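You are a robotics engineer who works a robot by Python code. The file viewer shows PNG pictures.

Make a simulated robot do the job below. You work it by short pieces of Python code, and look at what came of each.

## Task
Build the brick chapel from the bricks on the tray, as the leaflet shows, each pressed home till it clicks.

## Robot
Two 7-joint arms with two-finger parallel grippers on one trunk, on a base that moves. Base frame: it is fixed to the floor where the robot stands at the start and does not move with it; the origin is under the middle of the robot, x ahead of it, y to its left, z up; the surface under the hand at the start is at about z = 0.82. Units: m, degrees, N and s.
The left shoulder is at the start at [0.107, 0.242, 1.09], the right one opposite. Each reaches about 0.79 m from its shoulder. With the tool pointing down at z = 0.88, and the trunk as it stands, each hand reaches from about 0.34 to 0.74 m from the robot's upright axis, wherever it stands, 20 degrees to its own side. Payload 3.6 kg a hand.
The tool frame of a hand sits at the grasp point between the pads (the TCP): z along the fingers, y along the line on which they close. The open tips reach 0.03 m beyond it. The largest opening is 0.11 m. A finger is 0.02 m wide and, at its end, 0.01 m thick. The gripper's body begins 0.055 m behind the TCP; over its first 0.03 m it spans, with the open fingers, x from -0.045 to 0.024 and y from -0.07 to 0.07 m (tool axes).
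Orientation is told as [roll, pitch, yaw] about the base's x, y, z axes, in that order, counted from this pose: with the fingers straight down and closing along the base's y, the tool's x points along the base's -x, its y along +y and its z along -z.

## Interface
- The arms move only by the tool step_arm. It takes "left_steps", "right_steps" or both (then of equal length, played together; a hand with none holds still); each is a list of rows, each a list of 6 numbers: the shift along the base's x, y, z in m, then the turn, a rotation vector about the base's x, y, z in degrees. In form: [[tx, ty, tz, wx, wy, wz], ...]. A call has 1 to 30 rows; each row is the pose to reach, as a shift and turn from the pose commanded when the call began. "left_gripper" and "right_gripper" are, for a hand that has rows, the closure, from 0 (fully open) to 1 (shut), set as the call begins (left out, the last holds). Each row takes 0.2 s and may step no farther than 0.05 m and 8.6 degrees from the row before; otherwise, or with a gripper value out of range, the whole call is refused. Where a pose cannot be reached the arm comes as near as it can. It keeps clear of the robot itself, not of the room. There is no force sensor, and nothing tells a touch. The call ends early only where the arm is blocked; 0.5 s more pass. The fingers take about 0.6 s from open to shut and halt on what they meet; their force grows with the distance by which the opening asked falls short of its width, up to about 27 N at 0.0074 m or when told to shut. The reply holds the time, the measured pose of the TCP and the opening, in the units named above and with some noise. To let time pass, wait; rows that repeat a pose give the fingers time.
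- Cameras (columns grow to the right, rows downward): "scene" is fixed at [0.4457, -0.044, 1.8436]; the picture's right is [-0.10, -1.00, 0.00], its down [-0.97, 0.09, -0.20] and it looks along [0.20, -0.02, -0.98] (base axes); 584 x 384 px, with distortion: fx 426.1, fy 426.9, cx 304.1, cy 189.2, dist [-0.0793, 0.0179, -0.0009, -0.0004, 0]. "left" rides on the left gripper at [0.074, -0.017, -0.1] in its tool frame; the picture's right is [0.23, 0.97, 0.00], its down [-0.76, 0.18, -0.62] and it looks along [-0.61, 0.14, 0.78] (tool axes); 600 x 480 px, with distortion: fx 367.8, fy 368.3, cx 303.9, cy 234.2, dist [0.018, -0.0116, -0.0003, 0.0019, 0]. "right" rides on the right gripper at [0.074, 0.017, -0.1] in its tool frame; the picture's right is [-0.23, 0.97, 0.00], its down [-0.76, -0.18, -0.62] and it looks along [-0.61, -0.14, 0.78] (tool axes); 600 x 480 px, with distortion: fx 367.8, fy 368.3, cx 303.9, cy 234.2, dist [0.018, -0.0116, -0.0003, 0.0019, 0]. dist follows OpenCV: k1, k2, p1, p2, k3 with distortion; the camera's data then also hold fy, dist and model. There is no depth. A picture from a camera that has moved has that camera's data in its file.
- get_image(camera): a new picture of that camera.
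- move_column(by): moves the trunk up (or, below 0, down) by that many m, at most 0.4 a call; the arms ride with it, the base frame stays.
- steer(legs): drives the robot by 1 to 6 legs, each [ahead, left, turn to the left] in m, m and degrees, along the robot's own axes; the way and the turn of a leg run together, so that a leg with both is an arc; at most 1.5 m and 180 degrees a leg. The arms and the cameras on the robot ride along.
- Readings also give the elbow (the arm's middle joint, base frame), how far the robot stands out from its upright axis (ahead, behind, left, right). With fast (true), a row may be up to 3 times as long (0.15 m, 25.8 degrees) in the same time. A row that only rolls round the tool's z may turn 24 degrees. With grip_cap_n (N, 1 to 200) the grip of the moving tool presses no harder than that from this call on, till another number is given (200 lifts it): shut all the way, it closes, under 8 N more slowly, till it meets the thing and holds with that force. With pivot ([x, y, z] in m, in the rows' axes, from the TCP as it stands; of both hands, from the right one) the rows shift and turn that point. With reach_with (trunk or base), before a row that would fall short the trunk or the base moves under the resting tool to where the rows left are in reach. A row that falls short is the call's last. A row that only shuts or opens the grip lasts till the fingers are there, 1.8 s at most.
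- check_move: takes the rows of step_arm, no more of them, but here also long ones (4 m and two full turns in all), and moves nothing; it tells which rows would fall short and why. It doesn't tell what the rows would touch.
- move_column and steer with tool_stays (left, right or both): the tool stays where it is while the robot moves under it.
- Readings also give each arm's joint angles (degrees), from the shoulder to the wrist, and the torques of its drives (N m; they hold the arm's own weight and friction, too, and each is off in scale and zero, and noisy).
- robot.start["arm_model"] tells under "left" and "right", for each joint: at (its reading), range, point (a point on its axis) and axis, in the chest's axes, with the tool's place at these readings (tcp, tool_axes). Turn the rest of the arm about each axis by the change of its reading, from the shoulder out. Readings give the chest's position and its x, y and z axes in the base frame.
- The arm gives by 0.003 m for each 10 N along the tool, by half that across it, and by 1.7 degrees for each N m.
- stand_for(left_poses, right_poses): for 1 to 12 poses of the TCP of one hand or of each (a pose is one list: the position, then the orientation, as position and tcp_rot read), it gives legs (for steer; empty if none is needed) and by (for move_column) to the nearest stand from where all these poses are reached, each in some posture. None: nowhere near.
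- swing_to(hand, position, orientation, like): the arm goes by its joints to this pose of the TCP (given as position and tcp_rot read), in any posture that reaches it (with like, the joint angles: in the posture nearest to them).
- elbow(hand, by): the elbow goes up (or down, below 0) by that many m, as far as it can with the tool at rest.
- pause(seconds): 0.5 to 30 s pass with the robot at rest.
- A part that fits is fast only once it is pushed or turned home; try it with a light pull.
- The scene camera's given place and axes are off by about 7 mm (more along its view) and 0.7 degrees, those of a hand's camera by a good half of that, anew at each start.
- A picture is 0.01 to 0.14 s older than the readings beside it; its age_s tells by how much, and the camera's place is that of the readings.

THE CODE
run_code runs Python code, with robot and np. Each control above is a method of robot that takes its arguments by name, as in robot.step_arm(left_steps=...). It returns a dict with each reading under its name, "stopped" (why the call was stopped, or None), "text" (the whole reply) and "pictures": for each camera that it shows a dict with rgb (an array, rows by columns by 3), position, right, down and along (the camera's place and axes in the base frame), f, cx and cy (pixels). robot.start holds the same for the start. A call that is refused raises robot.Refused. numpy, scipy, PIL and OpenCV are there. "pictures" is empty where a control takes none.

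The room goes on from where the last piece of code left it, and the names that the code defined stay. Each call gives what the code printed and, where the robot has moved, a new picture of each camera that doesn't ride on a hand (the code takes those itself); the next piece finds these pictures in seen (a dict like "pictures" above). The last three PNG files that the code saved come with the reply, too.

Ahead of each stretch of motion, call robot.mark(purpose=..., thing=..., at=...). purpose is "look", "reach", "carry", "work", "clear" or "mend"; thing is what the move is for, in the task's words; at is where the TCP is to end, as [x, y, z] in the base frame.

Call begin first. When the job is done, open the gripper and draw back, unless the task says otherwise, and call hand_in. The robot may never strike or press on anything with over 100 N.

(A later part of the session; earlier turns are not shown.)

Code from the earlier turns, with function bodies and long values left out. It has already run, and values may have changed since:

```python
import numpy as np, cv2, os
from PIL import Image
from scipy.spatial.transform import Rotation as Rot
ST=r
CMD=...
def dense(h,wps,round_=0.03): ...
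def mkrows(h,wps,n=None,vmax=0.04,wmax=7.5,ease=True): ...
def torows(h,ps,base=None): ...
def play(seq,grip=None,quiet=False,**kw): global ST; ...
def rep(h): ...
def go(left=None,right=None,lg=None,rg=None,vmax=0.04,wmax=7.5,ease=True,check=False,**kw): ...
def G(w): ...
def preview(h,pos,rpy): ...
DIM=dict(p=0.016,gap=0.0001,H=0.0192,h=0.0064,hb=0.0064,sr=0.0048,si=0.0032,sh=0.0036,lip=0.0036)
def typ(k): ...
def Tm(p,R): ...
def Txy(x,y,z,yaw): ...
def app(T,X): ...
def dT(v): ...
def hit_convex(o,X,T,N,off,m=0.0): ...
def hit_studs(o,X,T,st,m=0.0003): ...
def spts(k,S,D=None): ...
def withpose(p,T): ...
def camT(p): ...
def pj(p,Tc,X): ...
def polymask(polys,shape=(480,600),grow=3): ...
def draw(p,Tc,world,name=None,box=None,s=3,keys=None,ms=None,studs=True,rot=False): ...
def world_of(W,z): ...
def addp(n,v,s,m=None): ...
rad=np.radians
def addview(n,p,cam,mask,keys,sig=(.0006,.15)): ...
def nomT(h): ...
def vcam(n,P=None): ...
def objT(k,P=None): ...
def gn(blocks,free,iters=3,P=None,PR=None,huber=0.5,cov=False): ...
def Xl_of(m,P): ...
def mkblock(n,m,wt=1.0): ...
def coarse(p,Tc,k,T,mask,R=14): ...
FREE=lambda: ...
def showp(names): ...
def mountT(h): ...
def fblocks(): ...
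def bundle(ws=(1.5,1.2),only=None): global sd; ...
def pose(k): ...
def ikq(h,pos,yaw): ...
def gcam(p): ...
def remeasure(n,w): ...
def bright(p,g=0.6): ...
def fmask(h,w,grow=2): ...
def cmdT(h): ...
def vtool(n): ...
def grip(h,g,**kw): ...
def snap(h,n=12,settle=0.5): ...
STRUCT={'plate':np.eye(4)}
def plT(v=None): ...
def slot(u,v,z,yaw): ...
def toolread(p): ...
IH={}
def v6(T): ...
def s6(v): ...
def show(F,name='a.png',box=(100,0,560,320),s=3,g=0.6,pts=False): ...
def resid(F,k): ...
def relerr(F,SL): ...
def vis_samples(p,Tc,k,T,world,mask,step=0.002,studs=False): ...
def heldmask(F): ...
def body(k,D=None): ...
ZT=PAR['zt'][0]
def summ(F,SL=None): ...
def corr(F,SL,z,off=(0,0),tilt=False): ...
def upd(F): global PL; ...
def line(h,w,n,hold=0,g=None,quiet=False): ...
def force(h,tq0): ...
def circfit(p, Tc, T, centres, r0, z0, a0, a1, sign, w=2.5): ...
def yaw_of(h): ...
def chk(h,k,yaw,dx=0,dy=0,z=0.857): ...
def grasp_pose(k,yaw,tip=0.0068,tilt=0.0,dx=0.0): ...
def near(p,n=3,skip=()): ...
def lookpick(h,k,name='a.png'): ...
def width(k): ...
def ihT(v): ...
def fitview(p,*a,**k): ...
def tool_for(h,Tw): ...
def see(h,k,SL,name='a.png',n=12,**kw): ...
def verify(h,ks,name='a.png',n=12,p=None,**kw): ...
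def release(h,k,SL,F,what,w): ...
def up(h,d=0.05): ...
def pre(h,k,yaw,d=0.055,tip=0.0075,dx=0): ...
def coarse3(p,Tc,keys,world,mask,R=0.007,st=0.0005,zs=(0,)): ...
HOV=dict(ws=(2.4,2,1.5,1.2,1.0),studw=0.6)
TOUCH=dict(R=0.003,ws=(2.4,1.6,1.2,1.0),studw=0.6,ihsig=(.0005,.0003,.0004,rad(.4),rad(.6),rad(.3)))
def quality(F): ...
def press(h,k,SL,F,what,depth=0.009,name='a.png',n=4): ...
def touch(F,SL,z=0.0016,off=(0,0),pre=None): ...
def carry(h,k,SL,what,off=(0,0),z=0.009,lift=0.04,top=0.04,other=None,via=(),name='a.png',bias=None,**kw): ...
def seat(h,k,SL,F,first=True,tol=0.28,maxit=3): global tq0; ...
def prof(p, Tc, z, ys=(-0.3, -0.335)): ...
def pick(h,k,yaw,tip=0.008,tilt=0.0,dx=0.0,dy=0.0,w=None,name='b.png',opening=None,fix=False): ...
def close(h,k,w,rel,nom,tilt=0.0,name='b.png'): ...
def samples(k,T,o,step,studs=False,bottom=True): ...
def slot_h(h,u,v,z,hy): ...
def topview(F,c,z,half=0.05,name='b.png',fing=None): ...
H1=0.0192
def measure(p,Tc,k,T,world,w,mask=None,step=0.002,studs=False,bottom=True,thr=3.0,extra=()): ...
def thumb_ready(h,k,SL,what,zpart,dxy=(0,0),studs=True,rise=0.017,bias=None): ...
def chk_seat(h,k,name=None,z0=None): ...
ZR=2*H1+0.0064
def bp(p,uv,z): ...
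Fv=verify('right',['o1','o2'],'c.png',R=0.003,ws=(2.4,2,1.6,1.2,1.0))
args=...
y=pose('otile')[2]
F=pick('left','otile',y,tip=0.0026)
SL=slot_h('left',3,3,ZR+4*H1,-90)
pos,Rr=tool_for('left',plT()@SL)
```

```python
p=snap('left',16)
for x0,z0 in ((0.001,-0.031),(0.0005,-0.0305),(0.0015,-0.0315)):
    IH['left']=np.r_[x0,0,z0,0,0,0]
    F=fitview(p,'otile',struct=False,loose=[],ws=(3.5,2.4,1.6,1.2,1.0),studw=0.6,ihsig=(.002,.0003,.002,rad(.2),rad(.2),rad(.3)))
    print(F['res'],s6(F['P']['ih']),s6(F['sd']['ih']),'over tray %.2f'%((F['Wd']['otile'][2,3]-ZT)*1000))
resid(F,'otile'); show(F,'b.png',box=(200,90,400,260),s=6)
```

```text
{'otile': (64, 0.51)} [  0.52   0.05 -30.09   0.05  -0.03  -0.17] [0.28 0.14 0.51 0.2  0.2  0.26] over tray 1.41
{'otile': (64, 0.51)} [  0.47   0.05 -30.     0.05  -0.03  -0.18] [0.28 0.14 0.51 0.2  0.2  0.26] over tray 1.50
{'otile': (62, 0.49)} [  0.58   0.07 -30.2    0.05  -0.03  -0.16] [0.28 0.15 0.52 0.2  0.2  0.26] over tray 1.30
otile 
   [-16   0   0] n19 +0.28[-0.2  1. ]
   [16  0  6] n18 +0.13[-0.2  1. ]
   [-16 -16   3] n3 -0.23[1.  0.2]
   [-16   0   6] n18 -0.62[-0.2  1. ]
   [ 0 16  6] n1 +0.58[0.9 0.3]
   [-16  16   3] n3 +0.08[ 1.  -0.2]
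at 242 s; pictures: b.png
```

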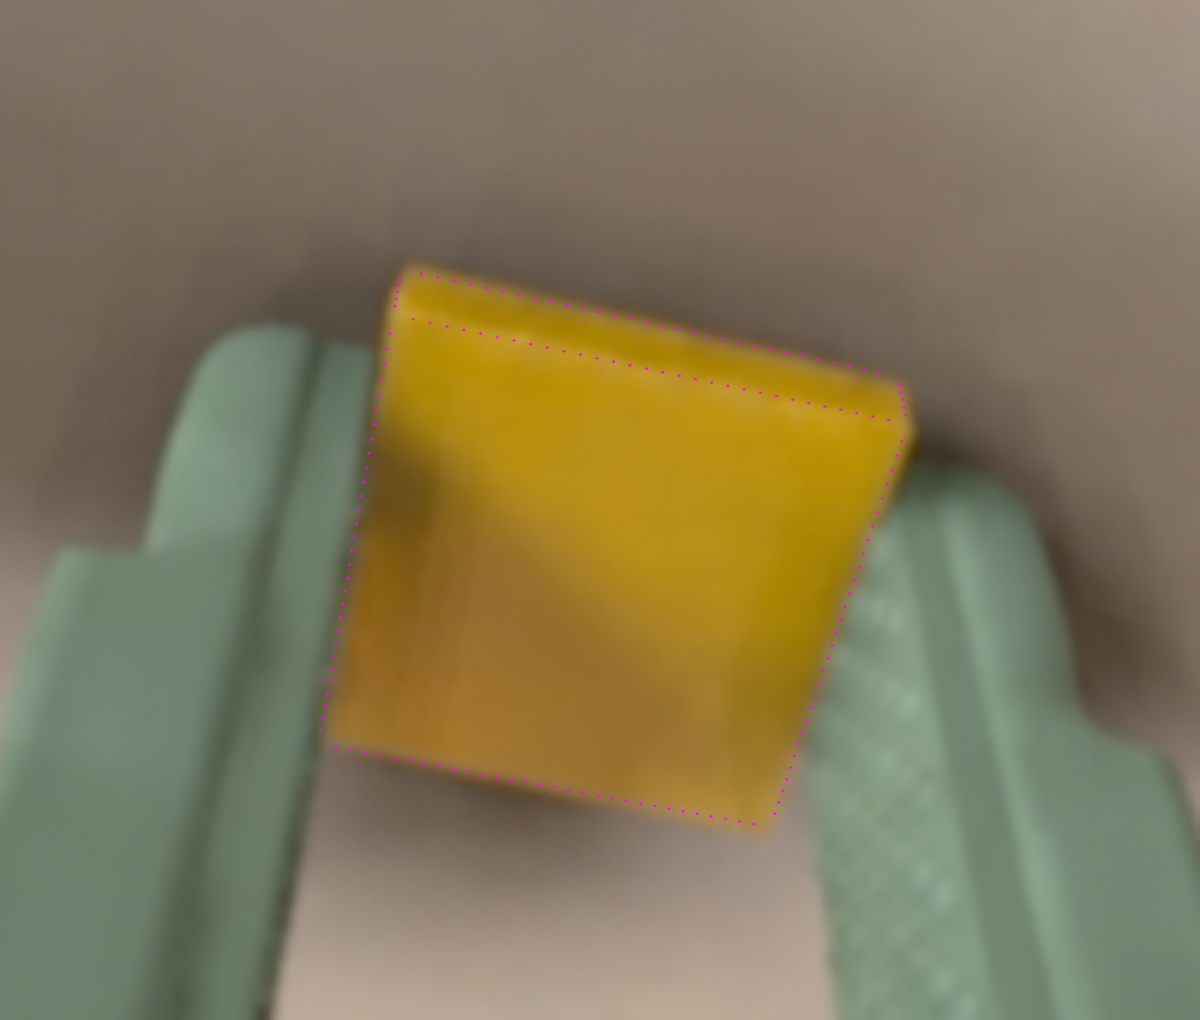

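```python
IH['left']=np.r_[0.00105,0.0001,-0.0310,0,0,0]
HOV['ihsig']=(.0005,.0003,.0005,rad(.2),rad(.2),rad(.3))
F=carry('left','otile',SL,'orange tile',bias=[-0.001,-0.0003,0.0015],lift=0.135,top=0.03)
resid(F,'otile'); resid(F,'o1'); resid(F,'o2')
```

```text
left t 245.2 pos [0.7237, -0.1442, 0.9932] rot [0.0, 0.0, -100.0] err mm [-1.4 -0.7  1.7] open 0.0306 q [100.2, 17.9, -93.4, 95.6, 124.9, -105.5, -2.9]
{'plate': (393, 0.39), 'g9': (82, 0.21), 'g1': (46, 0.36), 'brown': (18, 0.17), 'arch': (15, 0.33), 'b1': (21, 0.08), 't2': (20, 0.03), 't4': (19, 0.11), 't3': (23, 0.11), 'r1': (137, 0.28), 's1': (53, 0.16), 's2': (33, 0.09), 't1': (120, 0.35), 'tile': (151, 0.17), 't22': (52, 0.11), 'b3': (62, 0.11), 'o1': (56, 0.16), 'o2': (62, 0.16), 'otile': (66, 0.45)} 
 v [-0.08 -0.06 -0.33 -0.16  0.02 -0.  ] pl [ 0.3   0.28 -0.08] ih [  0.89   0.15 -30.62   0.1   -0.06  -0.4 ] tool-cmd [-0.97 -0.03  2.15]
 rel [-0.1  -0.14 10.03  0.23  0.02 -0.14]
otile 
   [-16   0   0] n20 -0.01[-0.2  1. ]
   [16  0  6] n20 +0.32[-0.2  1. ]
   [-16 -16   3] n2 -0.35[1.  0.2]
   [-16   0   6] n20 -0.19[-0.2  1. ]
   [ 0 16  6] n1 +0.78[0.9 0.3]
   [-16  16   3] n3 +0.70[ 1.  -0.2]
o1 
   [  0 -16   0] n20 +0.15[ 0.2 -1. ]
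   [  8 -16  19] n9 -0.25[-0.2  1. ]
   [ -8 -16  13] n13 -0.30[0.1 1. ]
   [ 0  0 19] n1 -0.77[-1.  -0.3]
   [-16 -16   4] n4 -0.02[ 0.9 -0.4]
   [-16   0   7] n9 +0.00[-0.9 -0.4]
o2 
   [ 0  0 19] n2 -0.90[1.  0.2]
   [-16   0   7] n14 +0.15[1.  0.1]
   [ 0 16  0] n20 +0.13[-0.2  1. ]
   [ 8 16 19] n9 +0.25[ 0.2 -1. ]
   [-8 16 13] n13 +0.04[ 0.5 -0.9]
   [-16  16   4] n4 +0.26[0.9 0.4]
at 245 s; pictures: scene, a.png
```

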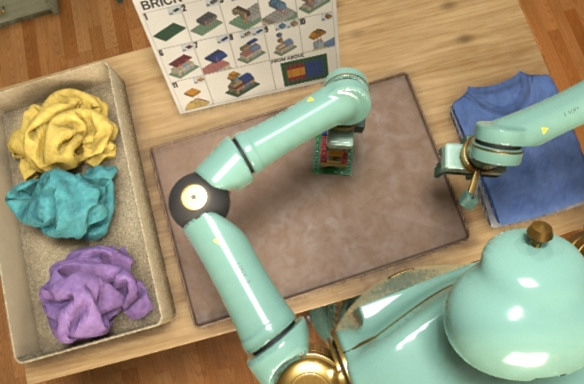

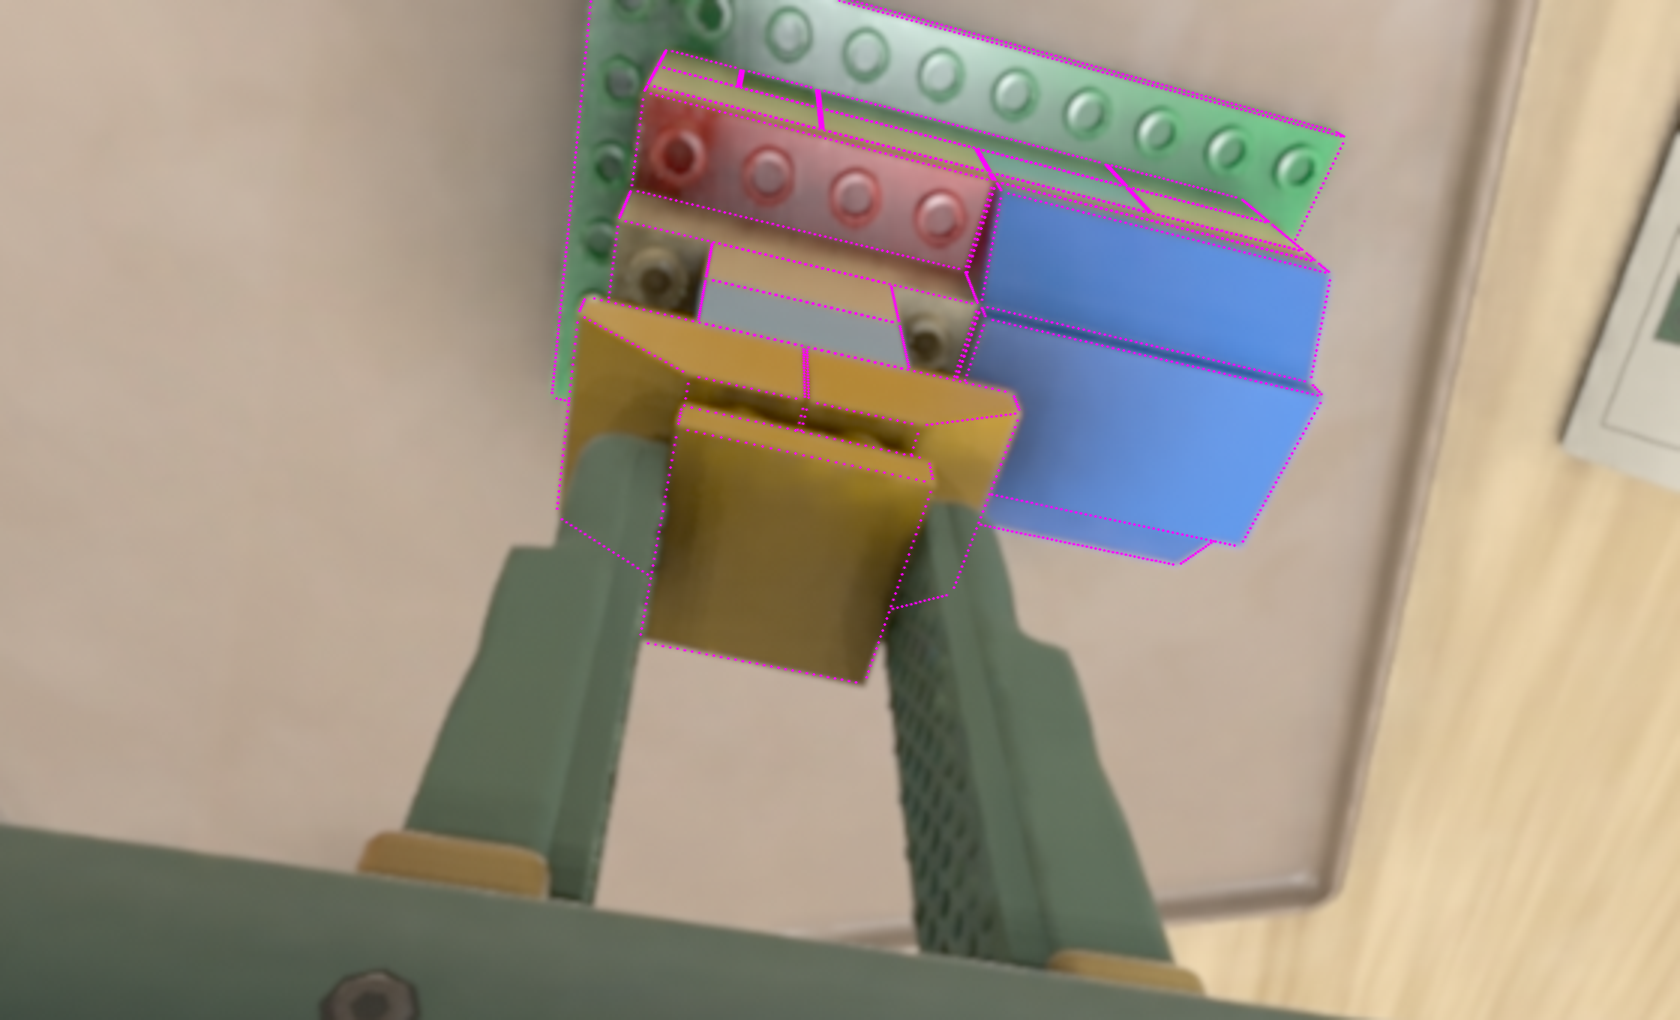

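```python
IH['left']=np.r_[0.00112,0.00015,-0.03105,0,0,0]
TOUCH['ihsig']=(.0003,.0001,.0001,rad(.1),rad(.1),rad(.1))
F=fitview(F['p'],'otile',**TOUCH); summ(F,SL); upd(F)
tq0=np.array(ST['left_joint torques']); touch(F,SL)
F=see('left','otile',SL,None,**TOUCH); print(force('left',tq0),quality(F))
show(F,'a.png',box=(200,80,400,250),s=6)
```

```text
{'plate': (393, 0.39), 'g9': (82, 0.21), 'g1': (46, 0.36), 'brown': (18, 0.17), 'arch': (15, 0.33), 'b1': (21, 0.08), 't2': (20, 0.03), 't4': (19, 0.11), 't3': (23, 0.11), 'r1': (137, 0.28), 's1': (53, 0.16), 's2': (33, 0.09), 't1': (120, 0.35), 'tile': (151, 0.17), 't22': (52, 0.11), 'b3': (62, 0.11), 'o1': (56, 0.16), 'o2': (62, 0.16), 'otile': (62, 0.47)} 
 v [-0.02 -0.01 -0.33 -0.16  0.02  0.  ] pl [ 0.06  0.06 -0.  ] ih [  1.08   0.16 -31.04   0.02  -0.01  -0.04] tool-cmd [-0.91  0.03  2.15]
 rel [ 0.09 -0.13  9.61  0.15  0.06  0.21]
{'plate': (408, 0.4), 'g9': (82, 0.2), 'g1': (47, 0.37), 'brown': (18, 0.18), 'arch': (17, 0.21), 'b1': (21, 0.12), 't2': (20, 0.04), 't4': (21, 0.1), 't3': (23, 0.2), 'r1': (133, 0.29), 's1': (80, 0.19), 's2': (34, 0.12), 't1': (124, 0.36), 'tile': (147, 0.17), 't22': (53, 0.14), 'b3': (62, 0.12), 'o1': (53, 0.2), 'o2': (60, 0.16), 'otile': (63, 0.47)} 
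 v [ 0.28 -0.22 -1.7  -0.01  0.06 -0.  ] pl [ 0.67 -1.28  0.03] ih [  1.07   0.17 -31.02   0.04  -0.03  -0.08] tool-cmd [-0.41 -2.05  2.83]
 rel [ 0.8  -0.06  2.29  0.09  0.04 -0.32]
[-2.1  0.3 -1.5] 0.2769236016371078
at 246 s; pictures: scene, a.png
```

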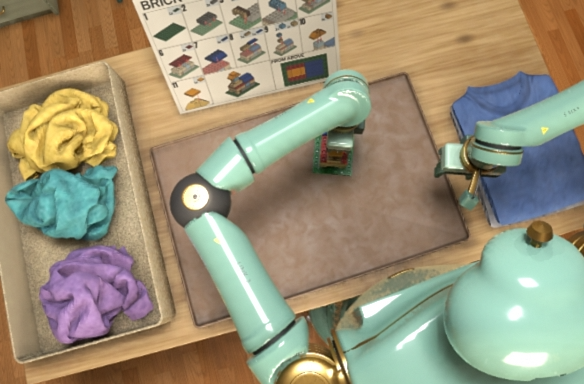

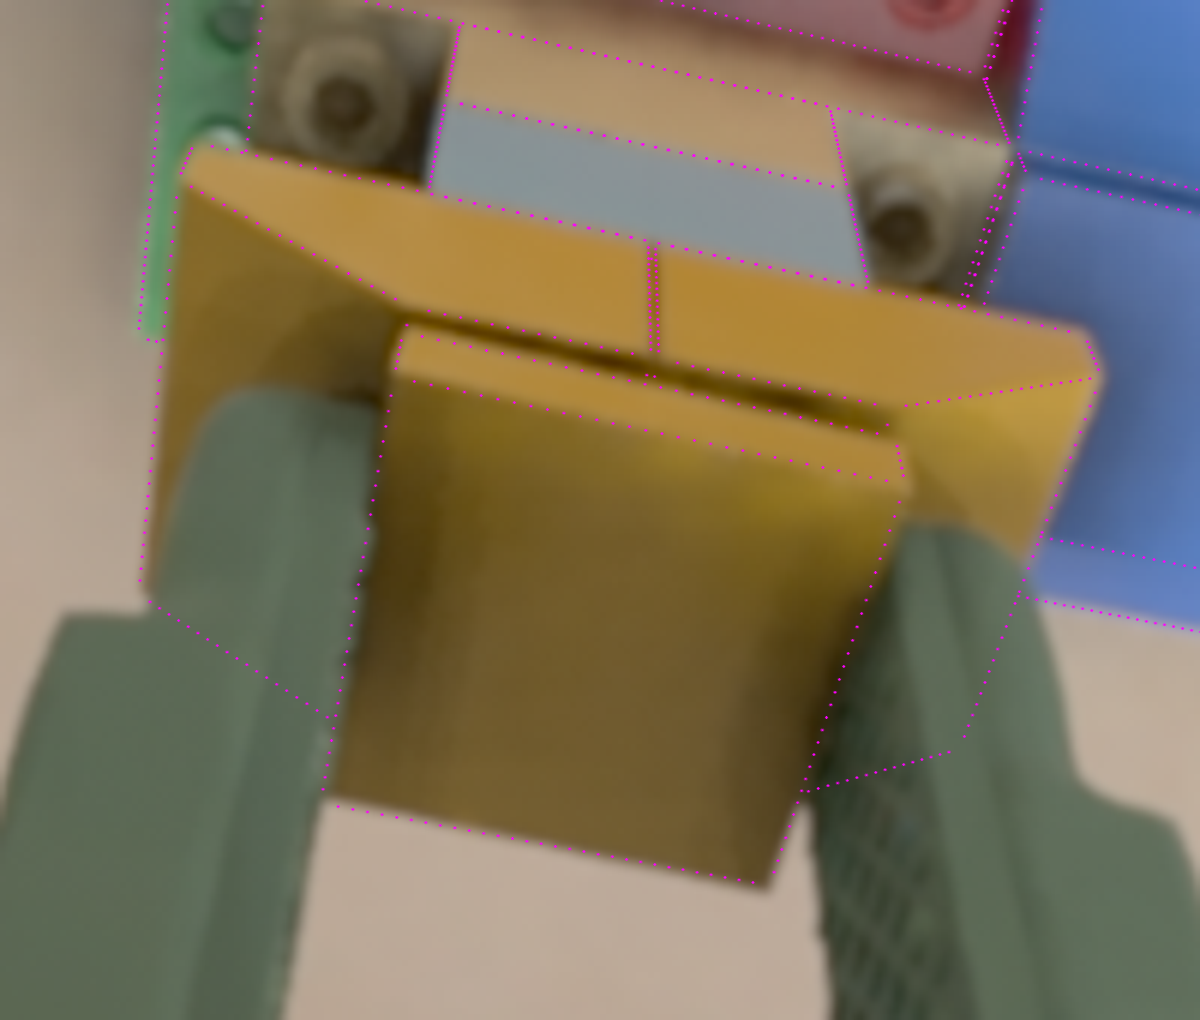

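```python
Fb=F
IH['left']=np.r_[0.00065,0.00015,-0.0303,0,0,0]
F=fitview(F['p'],'otile',**TOUCH); summ(F,SL); upd(F)
assert abs(relerr(F,SL)[0])<0.6 and relerr(F,SL)[2]<3.5
F=press('left','otile',SL,F,'orange tile',depth=0.009,name=None)
im=np.hstack([bright(x['p'],0.7)['rgb'][80:250,220:400] for x in (Fb,F)]); Image.fromarray(cv2.resize(im,None,fx=5,fy=5,interpolation=cv2.INTER_CUBIC)).save('a.png')
```

```text
{'plate': (409, 0.4), 'g9': (82, 0.2), 'g1': (47, 0.38), 'brown': (18, 0.18), 'arch': (17, 0.21), 'b1': (21, 0.12), 't2': (20, 0.04), 't4': (21, 0.11), 't3': (23, 0.2), 'r1': (133, 0.29), 's1': (80, 0.19), 's2': (34, 0.12), 't1': (124, 0.36), 'tile': (147, 0.17), 't22': (53, 0.14), 'b3': (62, 0.12), 'o1': (53, 0.2), 'o2': (60, 0.16), 'otile': (64, 0.48)} 
 v [ 0.06 -0.04 -1.7  -0.01  0.06 -0.  ] pl [ 0.13 -0.26 -0.  ] ih [  0.68   0.17 -30.29   0.02  -0.01  -0.05] tool-cmd [-0.28 -2.3   2.83]
 rel [ 0.41 -0.07  3.03  0.07  0.05 -0.29]
{'plate': (411, 0.41), 'g9': (82, 0.2), 'g1': (48, 0.28), 'brown': (18, 0.18), 'arch': (12, 0.18), 'b1': (21, 0.07), 't2': (20, 0.08), 't4': (20, 0.03), 't3': (23, 0.09), 'r1': (136, 0.28), 's1': (76, 0.16), 's2': (34, 0.07), 't1': (131, 0.3), 'tile': (148, 0.14), 't22': (53, 0.12), 'b3': (62, 0.14), 'o1': (53, 0.17), 'o2': (60, 0.14), 'otile': (63, 0.39)} 
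 v [-0.3   0.57 -0.97 -0.05  0.05  0.  ] pl [-2.01  1.6  -0.1 ] ih [  0.87   0.3  -30.27   0.34  -0.18  -0.35] tool-cmd [-2.37 -0.59  9.94]
 rel [ 0.54  0.14 -0.04  0.71 -0.1  -0.44]
force [ -3.6   2.3 -17.9] open 0.0306
at 247 s; pictures: scene, a.png
```

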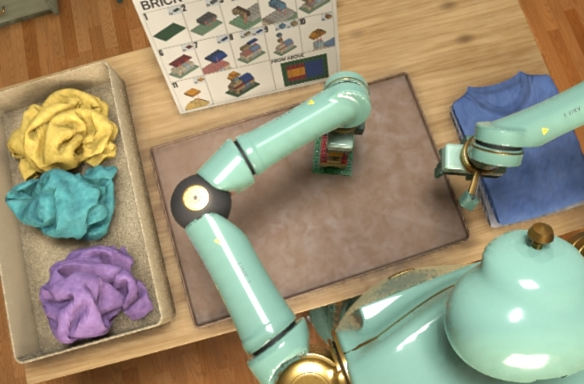

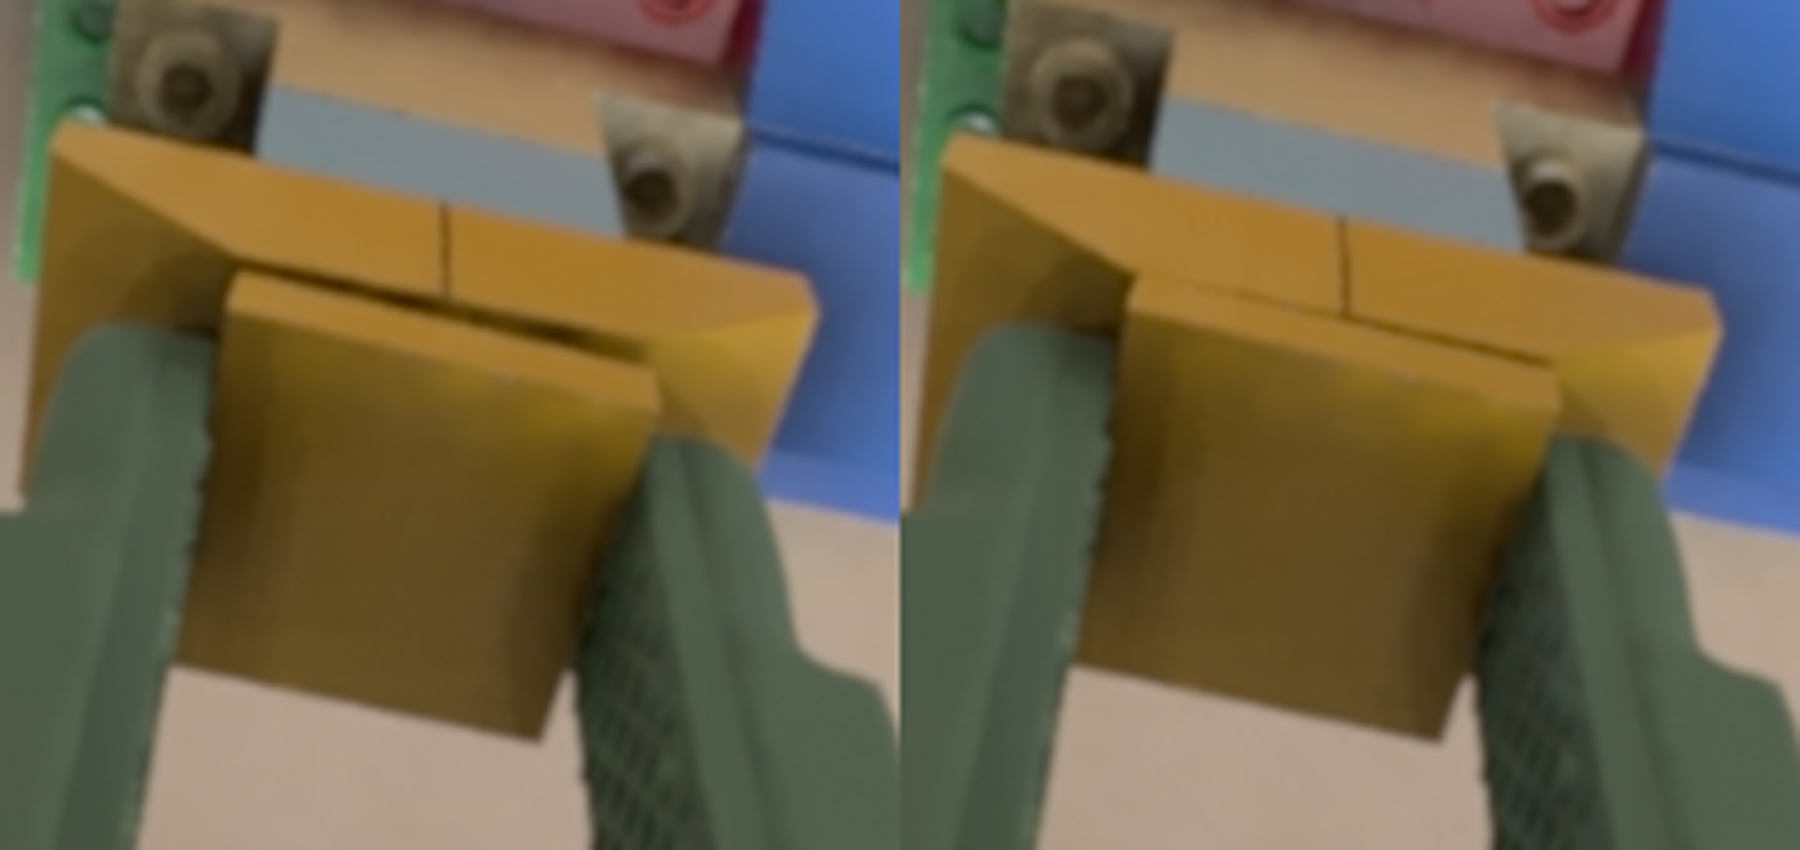

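```python
Fp=F
release('left','otile',SL,F,'orange tile',0.046)
Fv=verify('left',['otile'],None,n=16,R=0.003,ws=(2.4,2,1.6,1.2,1.0))
im=np.hstack([bright(x['p'],0.7)['rgb'][80:250,220:400] for x in (Fp,Fv)]); Image.fromarray(cv2.resize(im,None,fx=5,fy=5,interpolation=cv2.INTER_CUBIC)).save('a.png')
def seam(F,z,u0,u1,v=4,half=4.0):
    """integrated darkness (px) of a horizontal seam on the v-side face"""
    T=plT(F['P']['pl']); out=[]
    for u in np.linspace(u0,u1,7):
        prof=[]
        for du in np.linspace(-0.08,0.08,7):
            X=app(T,np.array([[(u+du-5)*0.016,(v-3)*0.016-0.00025,DIM['hb']+z+dz] for dz in (0,0.001)])); q=pj(F['p'],F['Tc'],X); n=(q[1]-q[0]); s=np.linalg.norm(n); n/=s
            t=np.linspace(-half,half,33); P=(q[0]+t[:,None]*n).astype(np.float32)
            prof.append(cv2.remap(F['p']['f32'][:,:,0],P[None,:,0],P[None,:,1],cv2.INTER_LINEAR)[0])
        pr=np.mean(prof,0); base=np.interp(t,[t[2],t[-3]],[pr[:5].mean(),pr[-5:].mean()]); out.append(((base-pr)/base).sum()*(t[1]-t[0])/s)
    return np.round(out,2)
for x in (Fb,Fp,Fv): print(seam(x,ZR+4*H1,2.15,3.85))
```

```text
{'plate': (405, 0.42), 'g9': (82, 0.22), 'g1': (52, 0.36), 'brown': (18, 0.17), 'arch': (17, 0.31), 'b1': (21, 0.09), 't2': (20, 0.07), 't4': (24, 0.17), 't3': (28, 0.14), 'r1': (136, 0.23), 's1': (78, 0.16), 's2': (26, 0.09), 't1': (131, 0.26), 'tile': (141, 0.14), 't22': (55, 0.16), 'b3': (62, 0.16), 'o1': (57, 0.19), 'o2': (57, 0.13), 'otile': (104, 0.21)} 
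 v [ 0.01 -0.14 -0.64 -0.17 -0.03 -0.  ] pl [ 0.56 -0.14 -0.08]  tool-cmd [-1.14 -0.58  1.68]
  seat otile [ 0.27  0.14  0.3   2.8  -0.08 -0.24] +- [0.32 0.13 0.49 0.92 0.58 0.38]
[1.01 1.1  0.81 0.67 0.32 0.44 0.03]
[0.07 0.19 0.27 0.5  0.59 0.69 0.67]
[0.12 0.22 0.27 0.53 0.58 0.66 0.61]
at 248 s; pictures: scene, a.png
```

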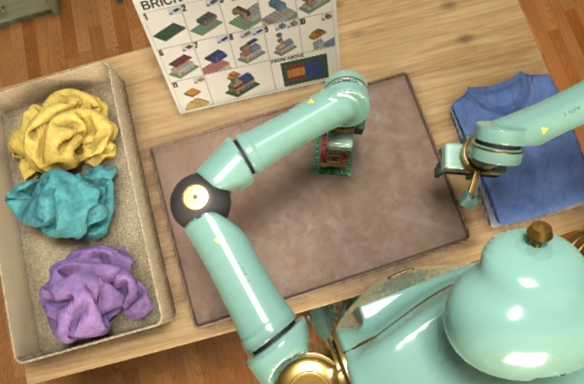

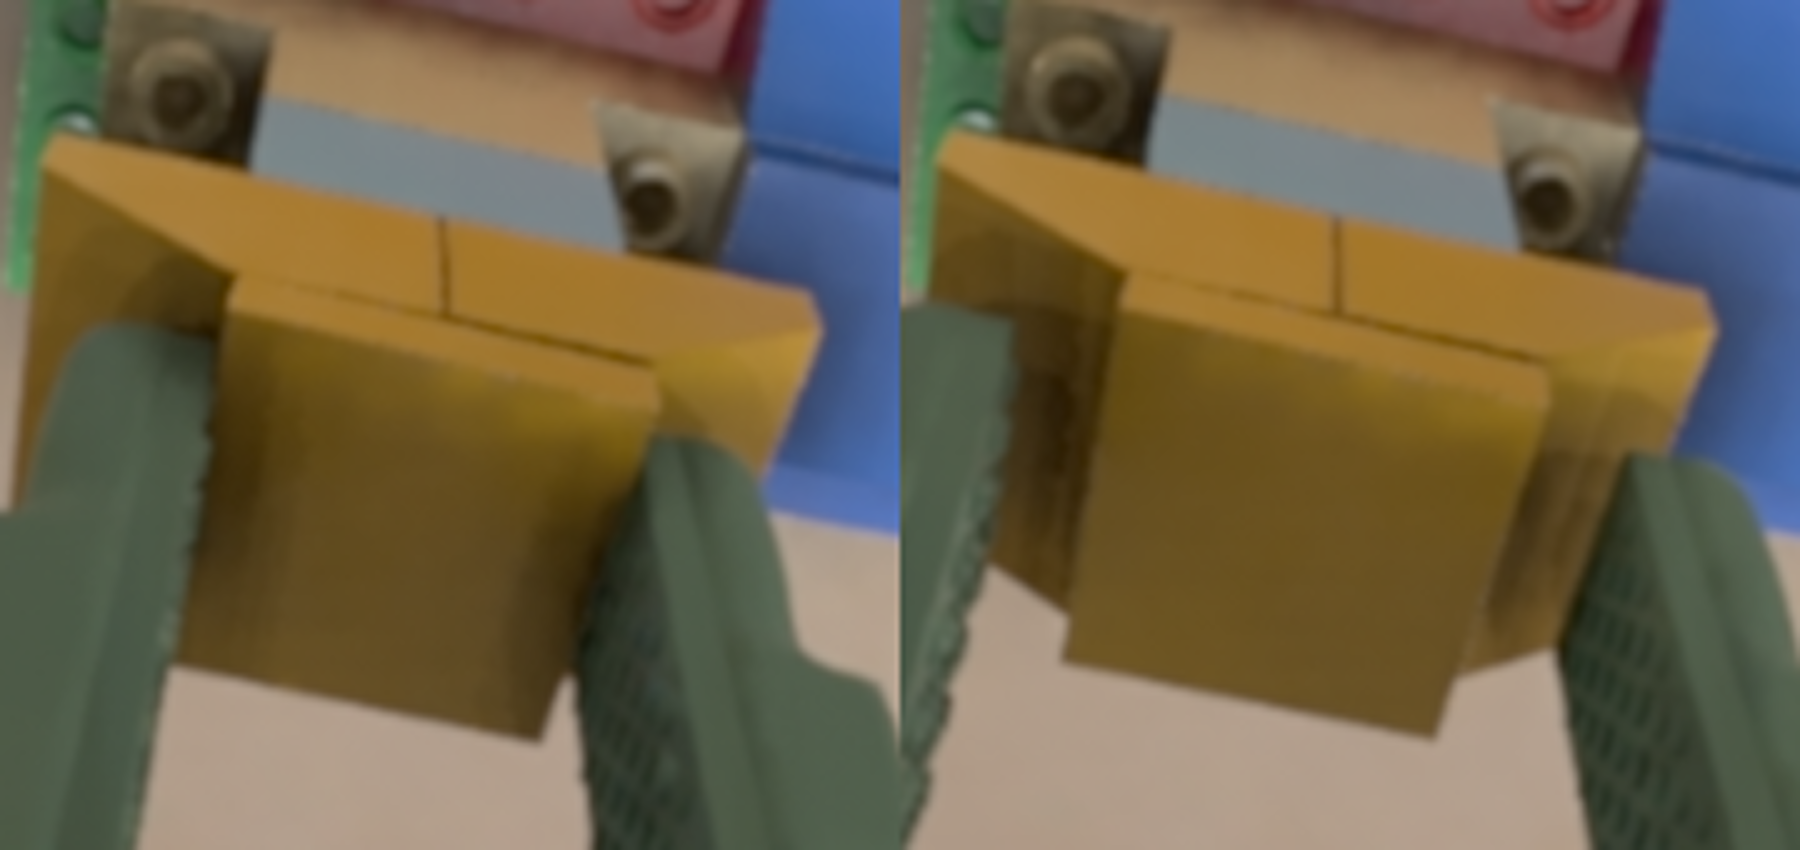

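```python
c0=thumb_ready('left','otile',SL,'orange tile',0.0005,dxy=(0,0.0015),studs=False,bias=[-0.0011,-0.0006,0.0017])
line('left',(c0-[0,0,0.0105],CMD['left'][1]),3)
Ft=verify('left',[],None,n=16,R=0.003,ws=(2.4,2,1.6,1.2,1.0)); print(force('left',tq0))
print(seam(Ft,ZR+4*H1,2.15,3.85))
im=np.hstack([bright(x['p'],0.7)['rgb'][80:250,220:400] for x in (Fv,Ft)]); Image.fromarray(cv2.resize(im,None,fx=5,fy=5,interpolation=cv2.INTER_CUBIC)).save('a.png')
```

```text
left t 250.2 pos [0.7252, -0.1437, 0.9907] rot [0.1, 0.1, -100.4] err mm [-1.1  0.4  4.3] open 0.0 q [99.7, 17.7, -93.4, 95.2, 124.3, -105.2, -3.7]
left t 251.0 pos [0.7253, -0.1441, 0.9897] rot [0.2, -0.1, -100.3] err mm [-1.  -0.  11.8] open 0.0 q [99.4, 17.7, -93.4, 95.1, 123.8, -105.0, -3.9]
{'plate': (389, 0.45), 'g9': (82, 0.19), 'g1': (49, 0.37), 'brown': (18, 0.17), 'arch': (12, 0.1), 'b1': (21, 0.08), 't2': (20, 0.07), 't4': (19, 0.15), 't3': (27, 0.14), 'r1': (135, 0.26), 's1': (76, 0.13), 's2': (39, 0.05), 't1': (118, 0.28), 'tile': (151, 0.13), 't22': (55, 0.17), 'b3': (62, 0.12), 'o1': (67, 0.17), 'o2': (75, 0.13), 'otile': (62, 0.49)} 
 v [ 0.    0.04 -1.   -0.15 -0.02  0.  ] pl [-0.14  0.01  0.01]  tool-cmd [-1.53 -0.21 11.62]
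[  0.6  -1.2 -20.2]
[ 0.04  0.05  0.08  0.09  0.07 -0.01  0.05]
at 251 s; pictures: scene, a.png
```

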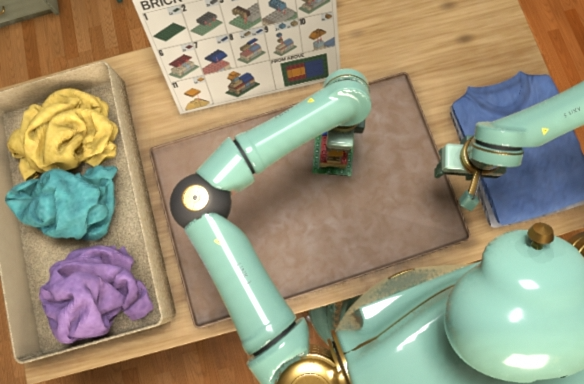

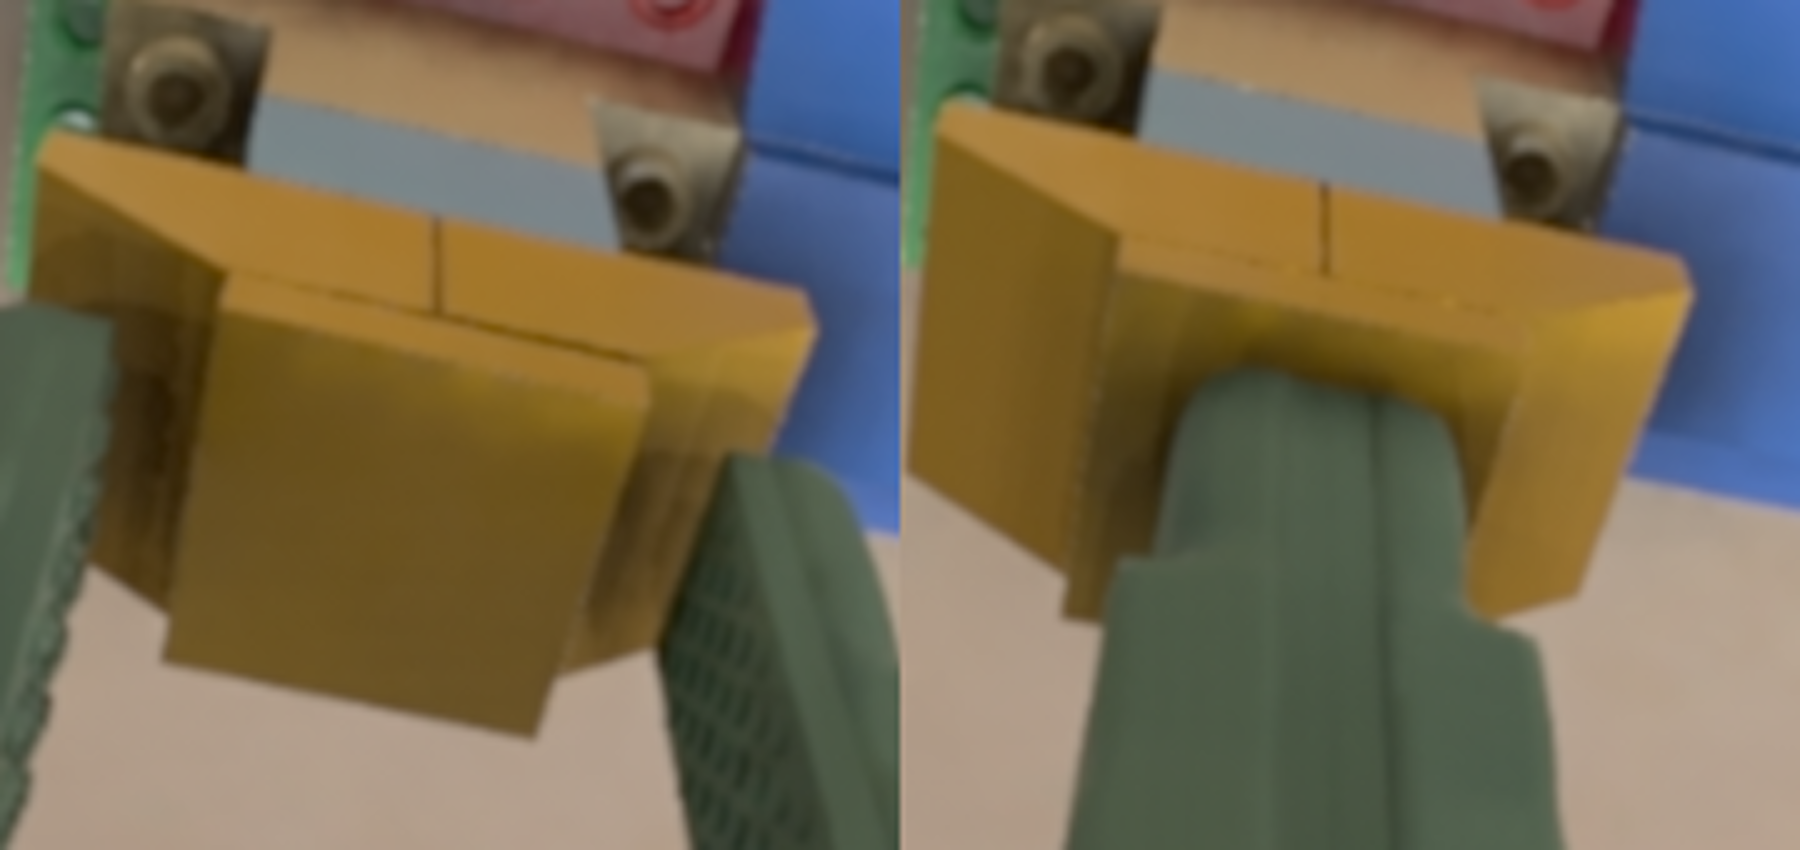

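```python
F2=fitview(Ft['p'],None,free6=['tile'],studw=0.6,R=0.003,ws=(2.4,2,1.6,1.2,1.0)); print(s6(F2['P']['ftile']),s6(F2['sd']['ftile'])); resid(Ft,'tile')
T=plT(Ft['P']['pl'])
def facepic(F,v,u0,u1,z0,z1,res=16000,g=0.7):
    T=plT(F['P']['pl']); sg=1 if v>3 else -1
    U,Z=np.meshgrid(np.arange(u0*0.016,u1*0.016,1/res),np.arange(z1,z0,-1/res))
    X=app(T,np.c_[U.ravel()-0.08,np.full(U.size,(v-3)*0.016-sg*0.00025),Z.ravel()+DIM['hb']]); q=pj(F['p'],F['Tc'],X).astype(np.float32)
    im=cv2.remap(F['p']['f32'],q[:,0].reshape(U.shape),q[:,1].reshape(U.shape),cv2.INTER_CUBIC)
    return (255*(np.clip(im,0,255)/255)**g).astype(np.uint8)
ims=[]
for x in (Ft,Fv,Fb):
    im=facepic(x,4,4.6,9.4,ZR+H1-0.005,ZR+H1+0.011).copy()
    for z in (0.011,0.011-0.0064): im[int(z*16000),:60]=(255,0,255); im[int(z*16000),-60:]=(255,0,255)
    ims.append(im)
Image.fromarray(np.vstack(ims)).save('a.png')
```

```text
[-0.13  0.08  0.23 -0.47  0.74  0.17] [0.34 0.45 0.97 0.81 0.63 0.27]
tile 
   [ 16 -32   3] n2 +0.33[-0.7  0.7]
   [16  0  0] n41 -0.20[ 0.2 -1. ]
   [  0 -32   6] n20 -0.19[-0.9 -0.5]
   [16  0  6] n41 -0.03[ 0.2 -1. ]
   [-16   0   6] n33 -0.21[ 0.2 -1. ]
   [ 0 32  0] n5 -1.08[1.  0.3]
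   [16 32  3] n2 -0.04[-0.9  0.4]
   [ 0 32  6] n7 -0.04[-0.9 -0.3]
at 251 s; pictures: a.png
```

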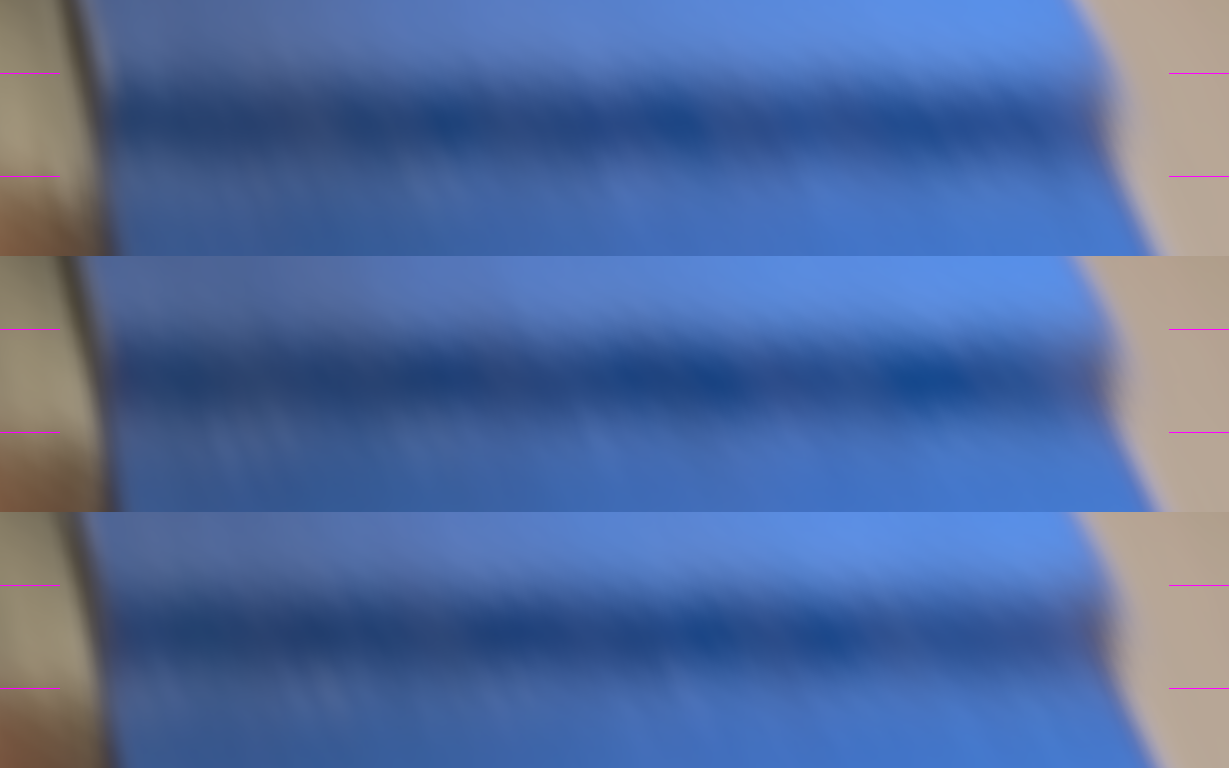

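```python
Rr=CMD['left'][1]; b=np.array([-0.0012,-0.0004,0.0017])
tgt=app(plT()@STRUCT['tile'],np.array([[0,0,0.0064+0.0302]]))[0]; c1=tgt-b
robot.mark(purpose='work',thing='blue tile',at=list(tgt))
hi=c0[2]+0.012; a0=c0[:2]; d=c1[:2]-a0
P=[np.r_[a0,c0[2]+0.002],np.r_[a0+0.05*d,hi],np.r_[a0+0.45*d,hi+0.003],np.r_[a0+0.85*d,hi],np.r_[a0+d,hi-0.018],np.r_[a0+d,hi-0.042],c1+[0,0,0.011],c1+[0,0,0.003],c1-[0,0,0.001]]
rows=[(q,Rr) for q in P]
print(robot.check_move(left_steps=torows('left',rows+[(c1-[0,0,0.014],Rr)]))['text'])
play({'left':rows})
Fa=verify('left',['tile'],None,n=16,R=0.003,ws=(2.4,2,1.6,1.2,1.0)); print(force('left',tq0))
Image.fromarray(cv2.resize(bright(Fa['p'],0.7)['rgb'][0:300,60:500],None,fx=3,fy=3,interpolation=cv2.INTER_CUBIC)).save('a.png')
```

```text
every row is in reach
left t 253.0 pos [0.7863, -0.1555, 0.9325] rot [0.0, 0.0, -100.3] err mm [-1.5 -0.1  3.2] open 0.0 q [91.6, 8.4, -92.6, 74.0, 116.6, -102.4, -16.5]
{'plate': (246, 0.33), 'g9': (61, 0.22), 'g1': (50, 0.19), 'brown': (18, 0.16), 'arch': (17, 0.37), 'b1': (40, 0.22), 't2': (40, 0.12), 't4': (51, 0.17), 't3': (51, 0.1), 'r2': (84, 0.09), 'r1': (184, 0.22), 's1': (144, 0.14), 's2': (10, 0.09), 't1': (124, 0.4), 'tile': (124, 0.21), 't22': (80, 0.42), 'b3': (68, 0.3), 'o1': (101, 0.21), 'o2': (18, 0.34), 'otile': (66, 0.64)} 
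 v [ 0.14  0.04 -1.79 -0.08 -0.06  0.  ] pl [-0.27 -0.52  0.04]  tool-cmd [-1.53 -0.51  3.82]
  seat tile [-0.11  0.04  0.36  0.01  0.59  0.13] +- [0.21 0.09 0.31 0.83 0.79 0.4 ]
[-5.1  1.5  0.4]
at 253 s; pictures: scene, a.png
```

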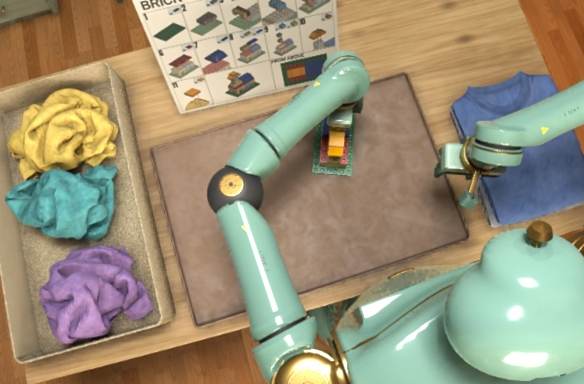

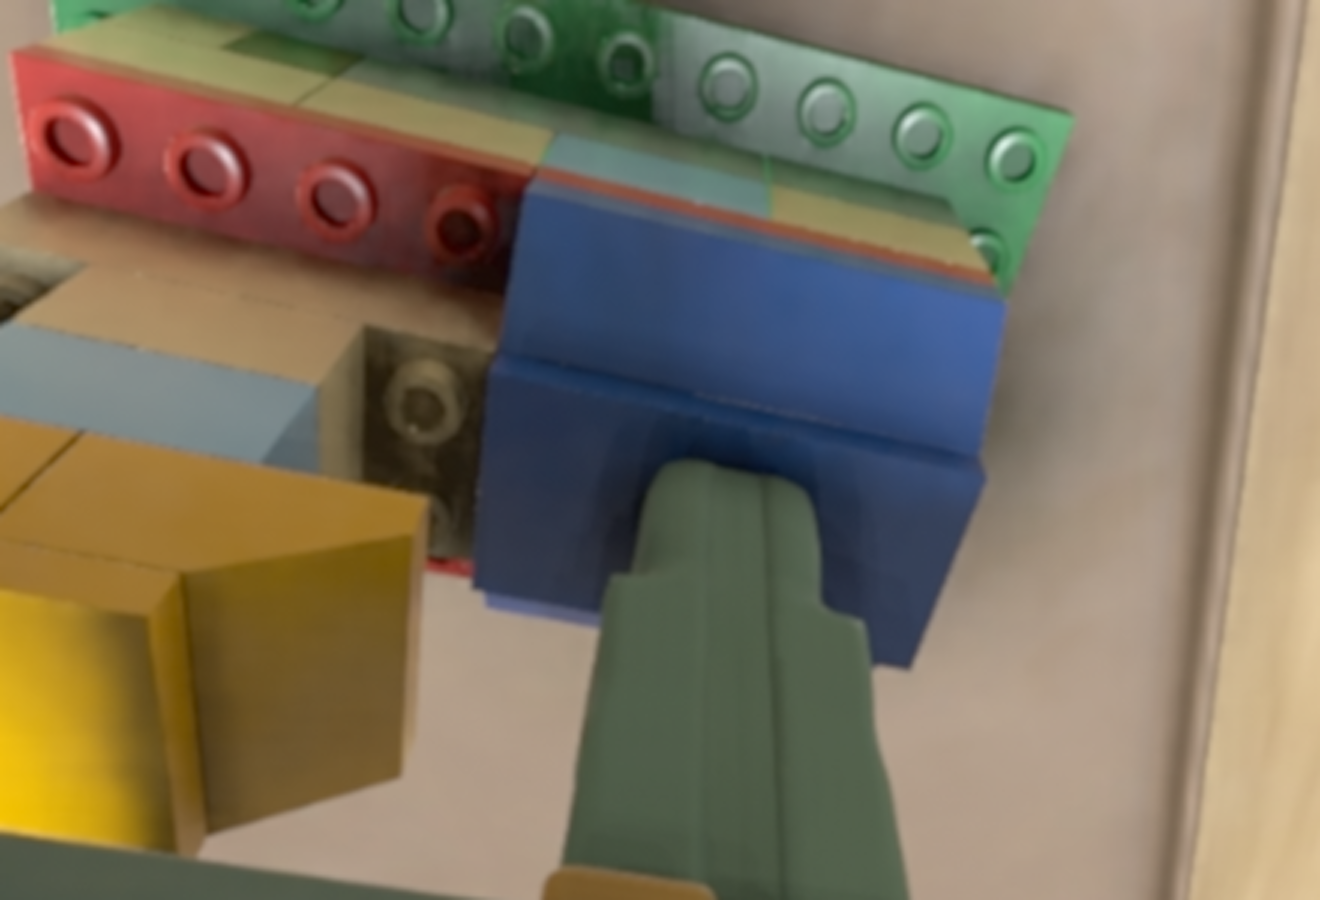

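```python
tq0=np.array(ST['left_joint torques'])
line('left',(c1-[0,0,0.015],Rr),4)
Fc=verify('left',['tile'],None,n=16,R=0.003,ws=(2.4,2,1.6,1.2,1.0)); print(force('left',tq0))
ims=[facepic(x,4,4.6,9.4,ZR+H1-0.007,ZR+H1+0.012,g=0.5) for x in (Fa,Fc)]
Image.fromarray(np.vstack(ims)).save('a.png')
Image.fromarray(cv2.resize(bright(Fc['p'],0.7)['rgb'][0:300,0:500],None,fx=3,fy=3,interpolation=cv2.INTER_CUBIC)).save('b.png')
print(seam(Fa,ZR+4*H1,3.1,3.85),seam(Fc,ZR+4*H1,3.1,3.85))
```

```text
left t 254.1 pos [0.786, -0.155, 0.932] rot [0.4, 0.0, -100.2] err mm [-1.8  0.4 16.7] open 0.0 q [91.2, 8.2, -92.4, 73.5, 115.7, -102.0, -16.9]
{'plate': (246, 0.34), 'g9': (58, 0.18), 'g1': (50, 0.18), 'brown': (13, 0.12), 'arch': (16, 0.36), 'b1': (40, 0.21), 't2': (40, 0.12), 't4': (49, 0.21), 't3': (51, 0.1), 'r2': (84, 0.1), 'r1': (183, 0.24), 's1': (141, 0.15), 's2': (11, 0.15), 't1': (127, 0.44), 'tile': (122, 0.16), 't22': (82, 0.45), 'b3': (69, 0.33), 'o1': (100, 0.2), 'o2': (18, 0.4), 'otile': (67, 0.59)} 
 v [-0.09  0.13 -0.71 -0.12 -0.1  -0.  ] pl [-0.42  0.43  0.04]  tool-cmd [-2.36 -0.13 16.65]
  seat tile [-0.1   0.05 -0.   -0.05 -0.59  0.14] +- [0.2  0.09 0.31 0.77 0.75 0.39]
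[  4.8  -3.3 -27.1]
[0.02 0.06 0.07 0.08 0.09 0.08 0.09] [0.08 0.08 0.08 0.11 0.11 0.1  0.11]
at 254 s; pictures: scene, a.png, b.png
```

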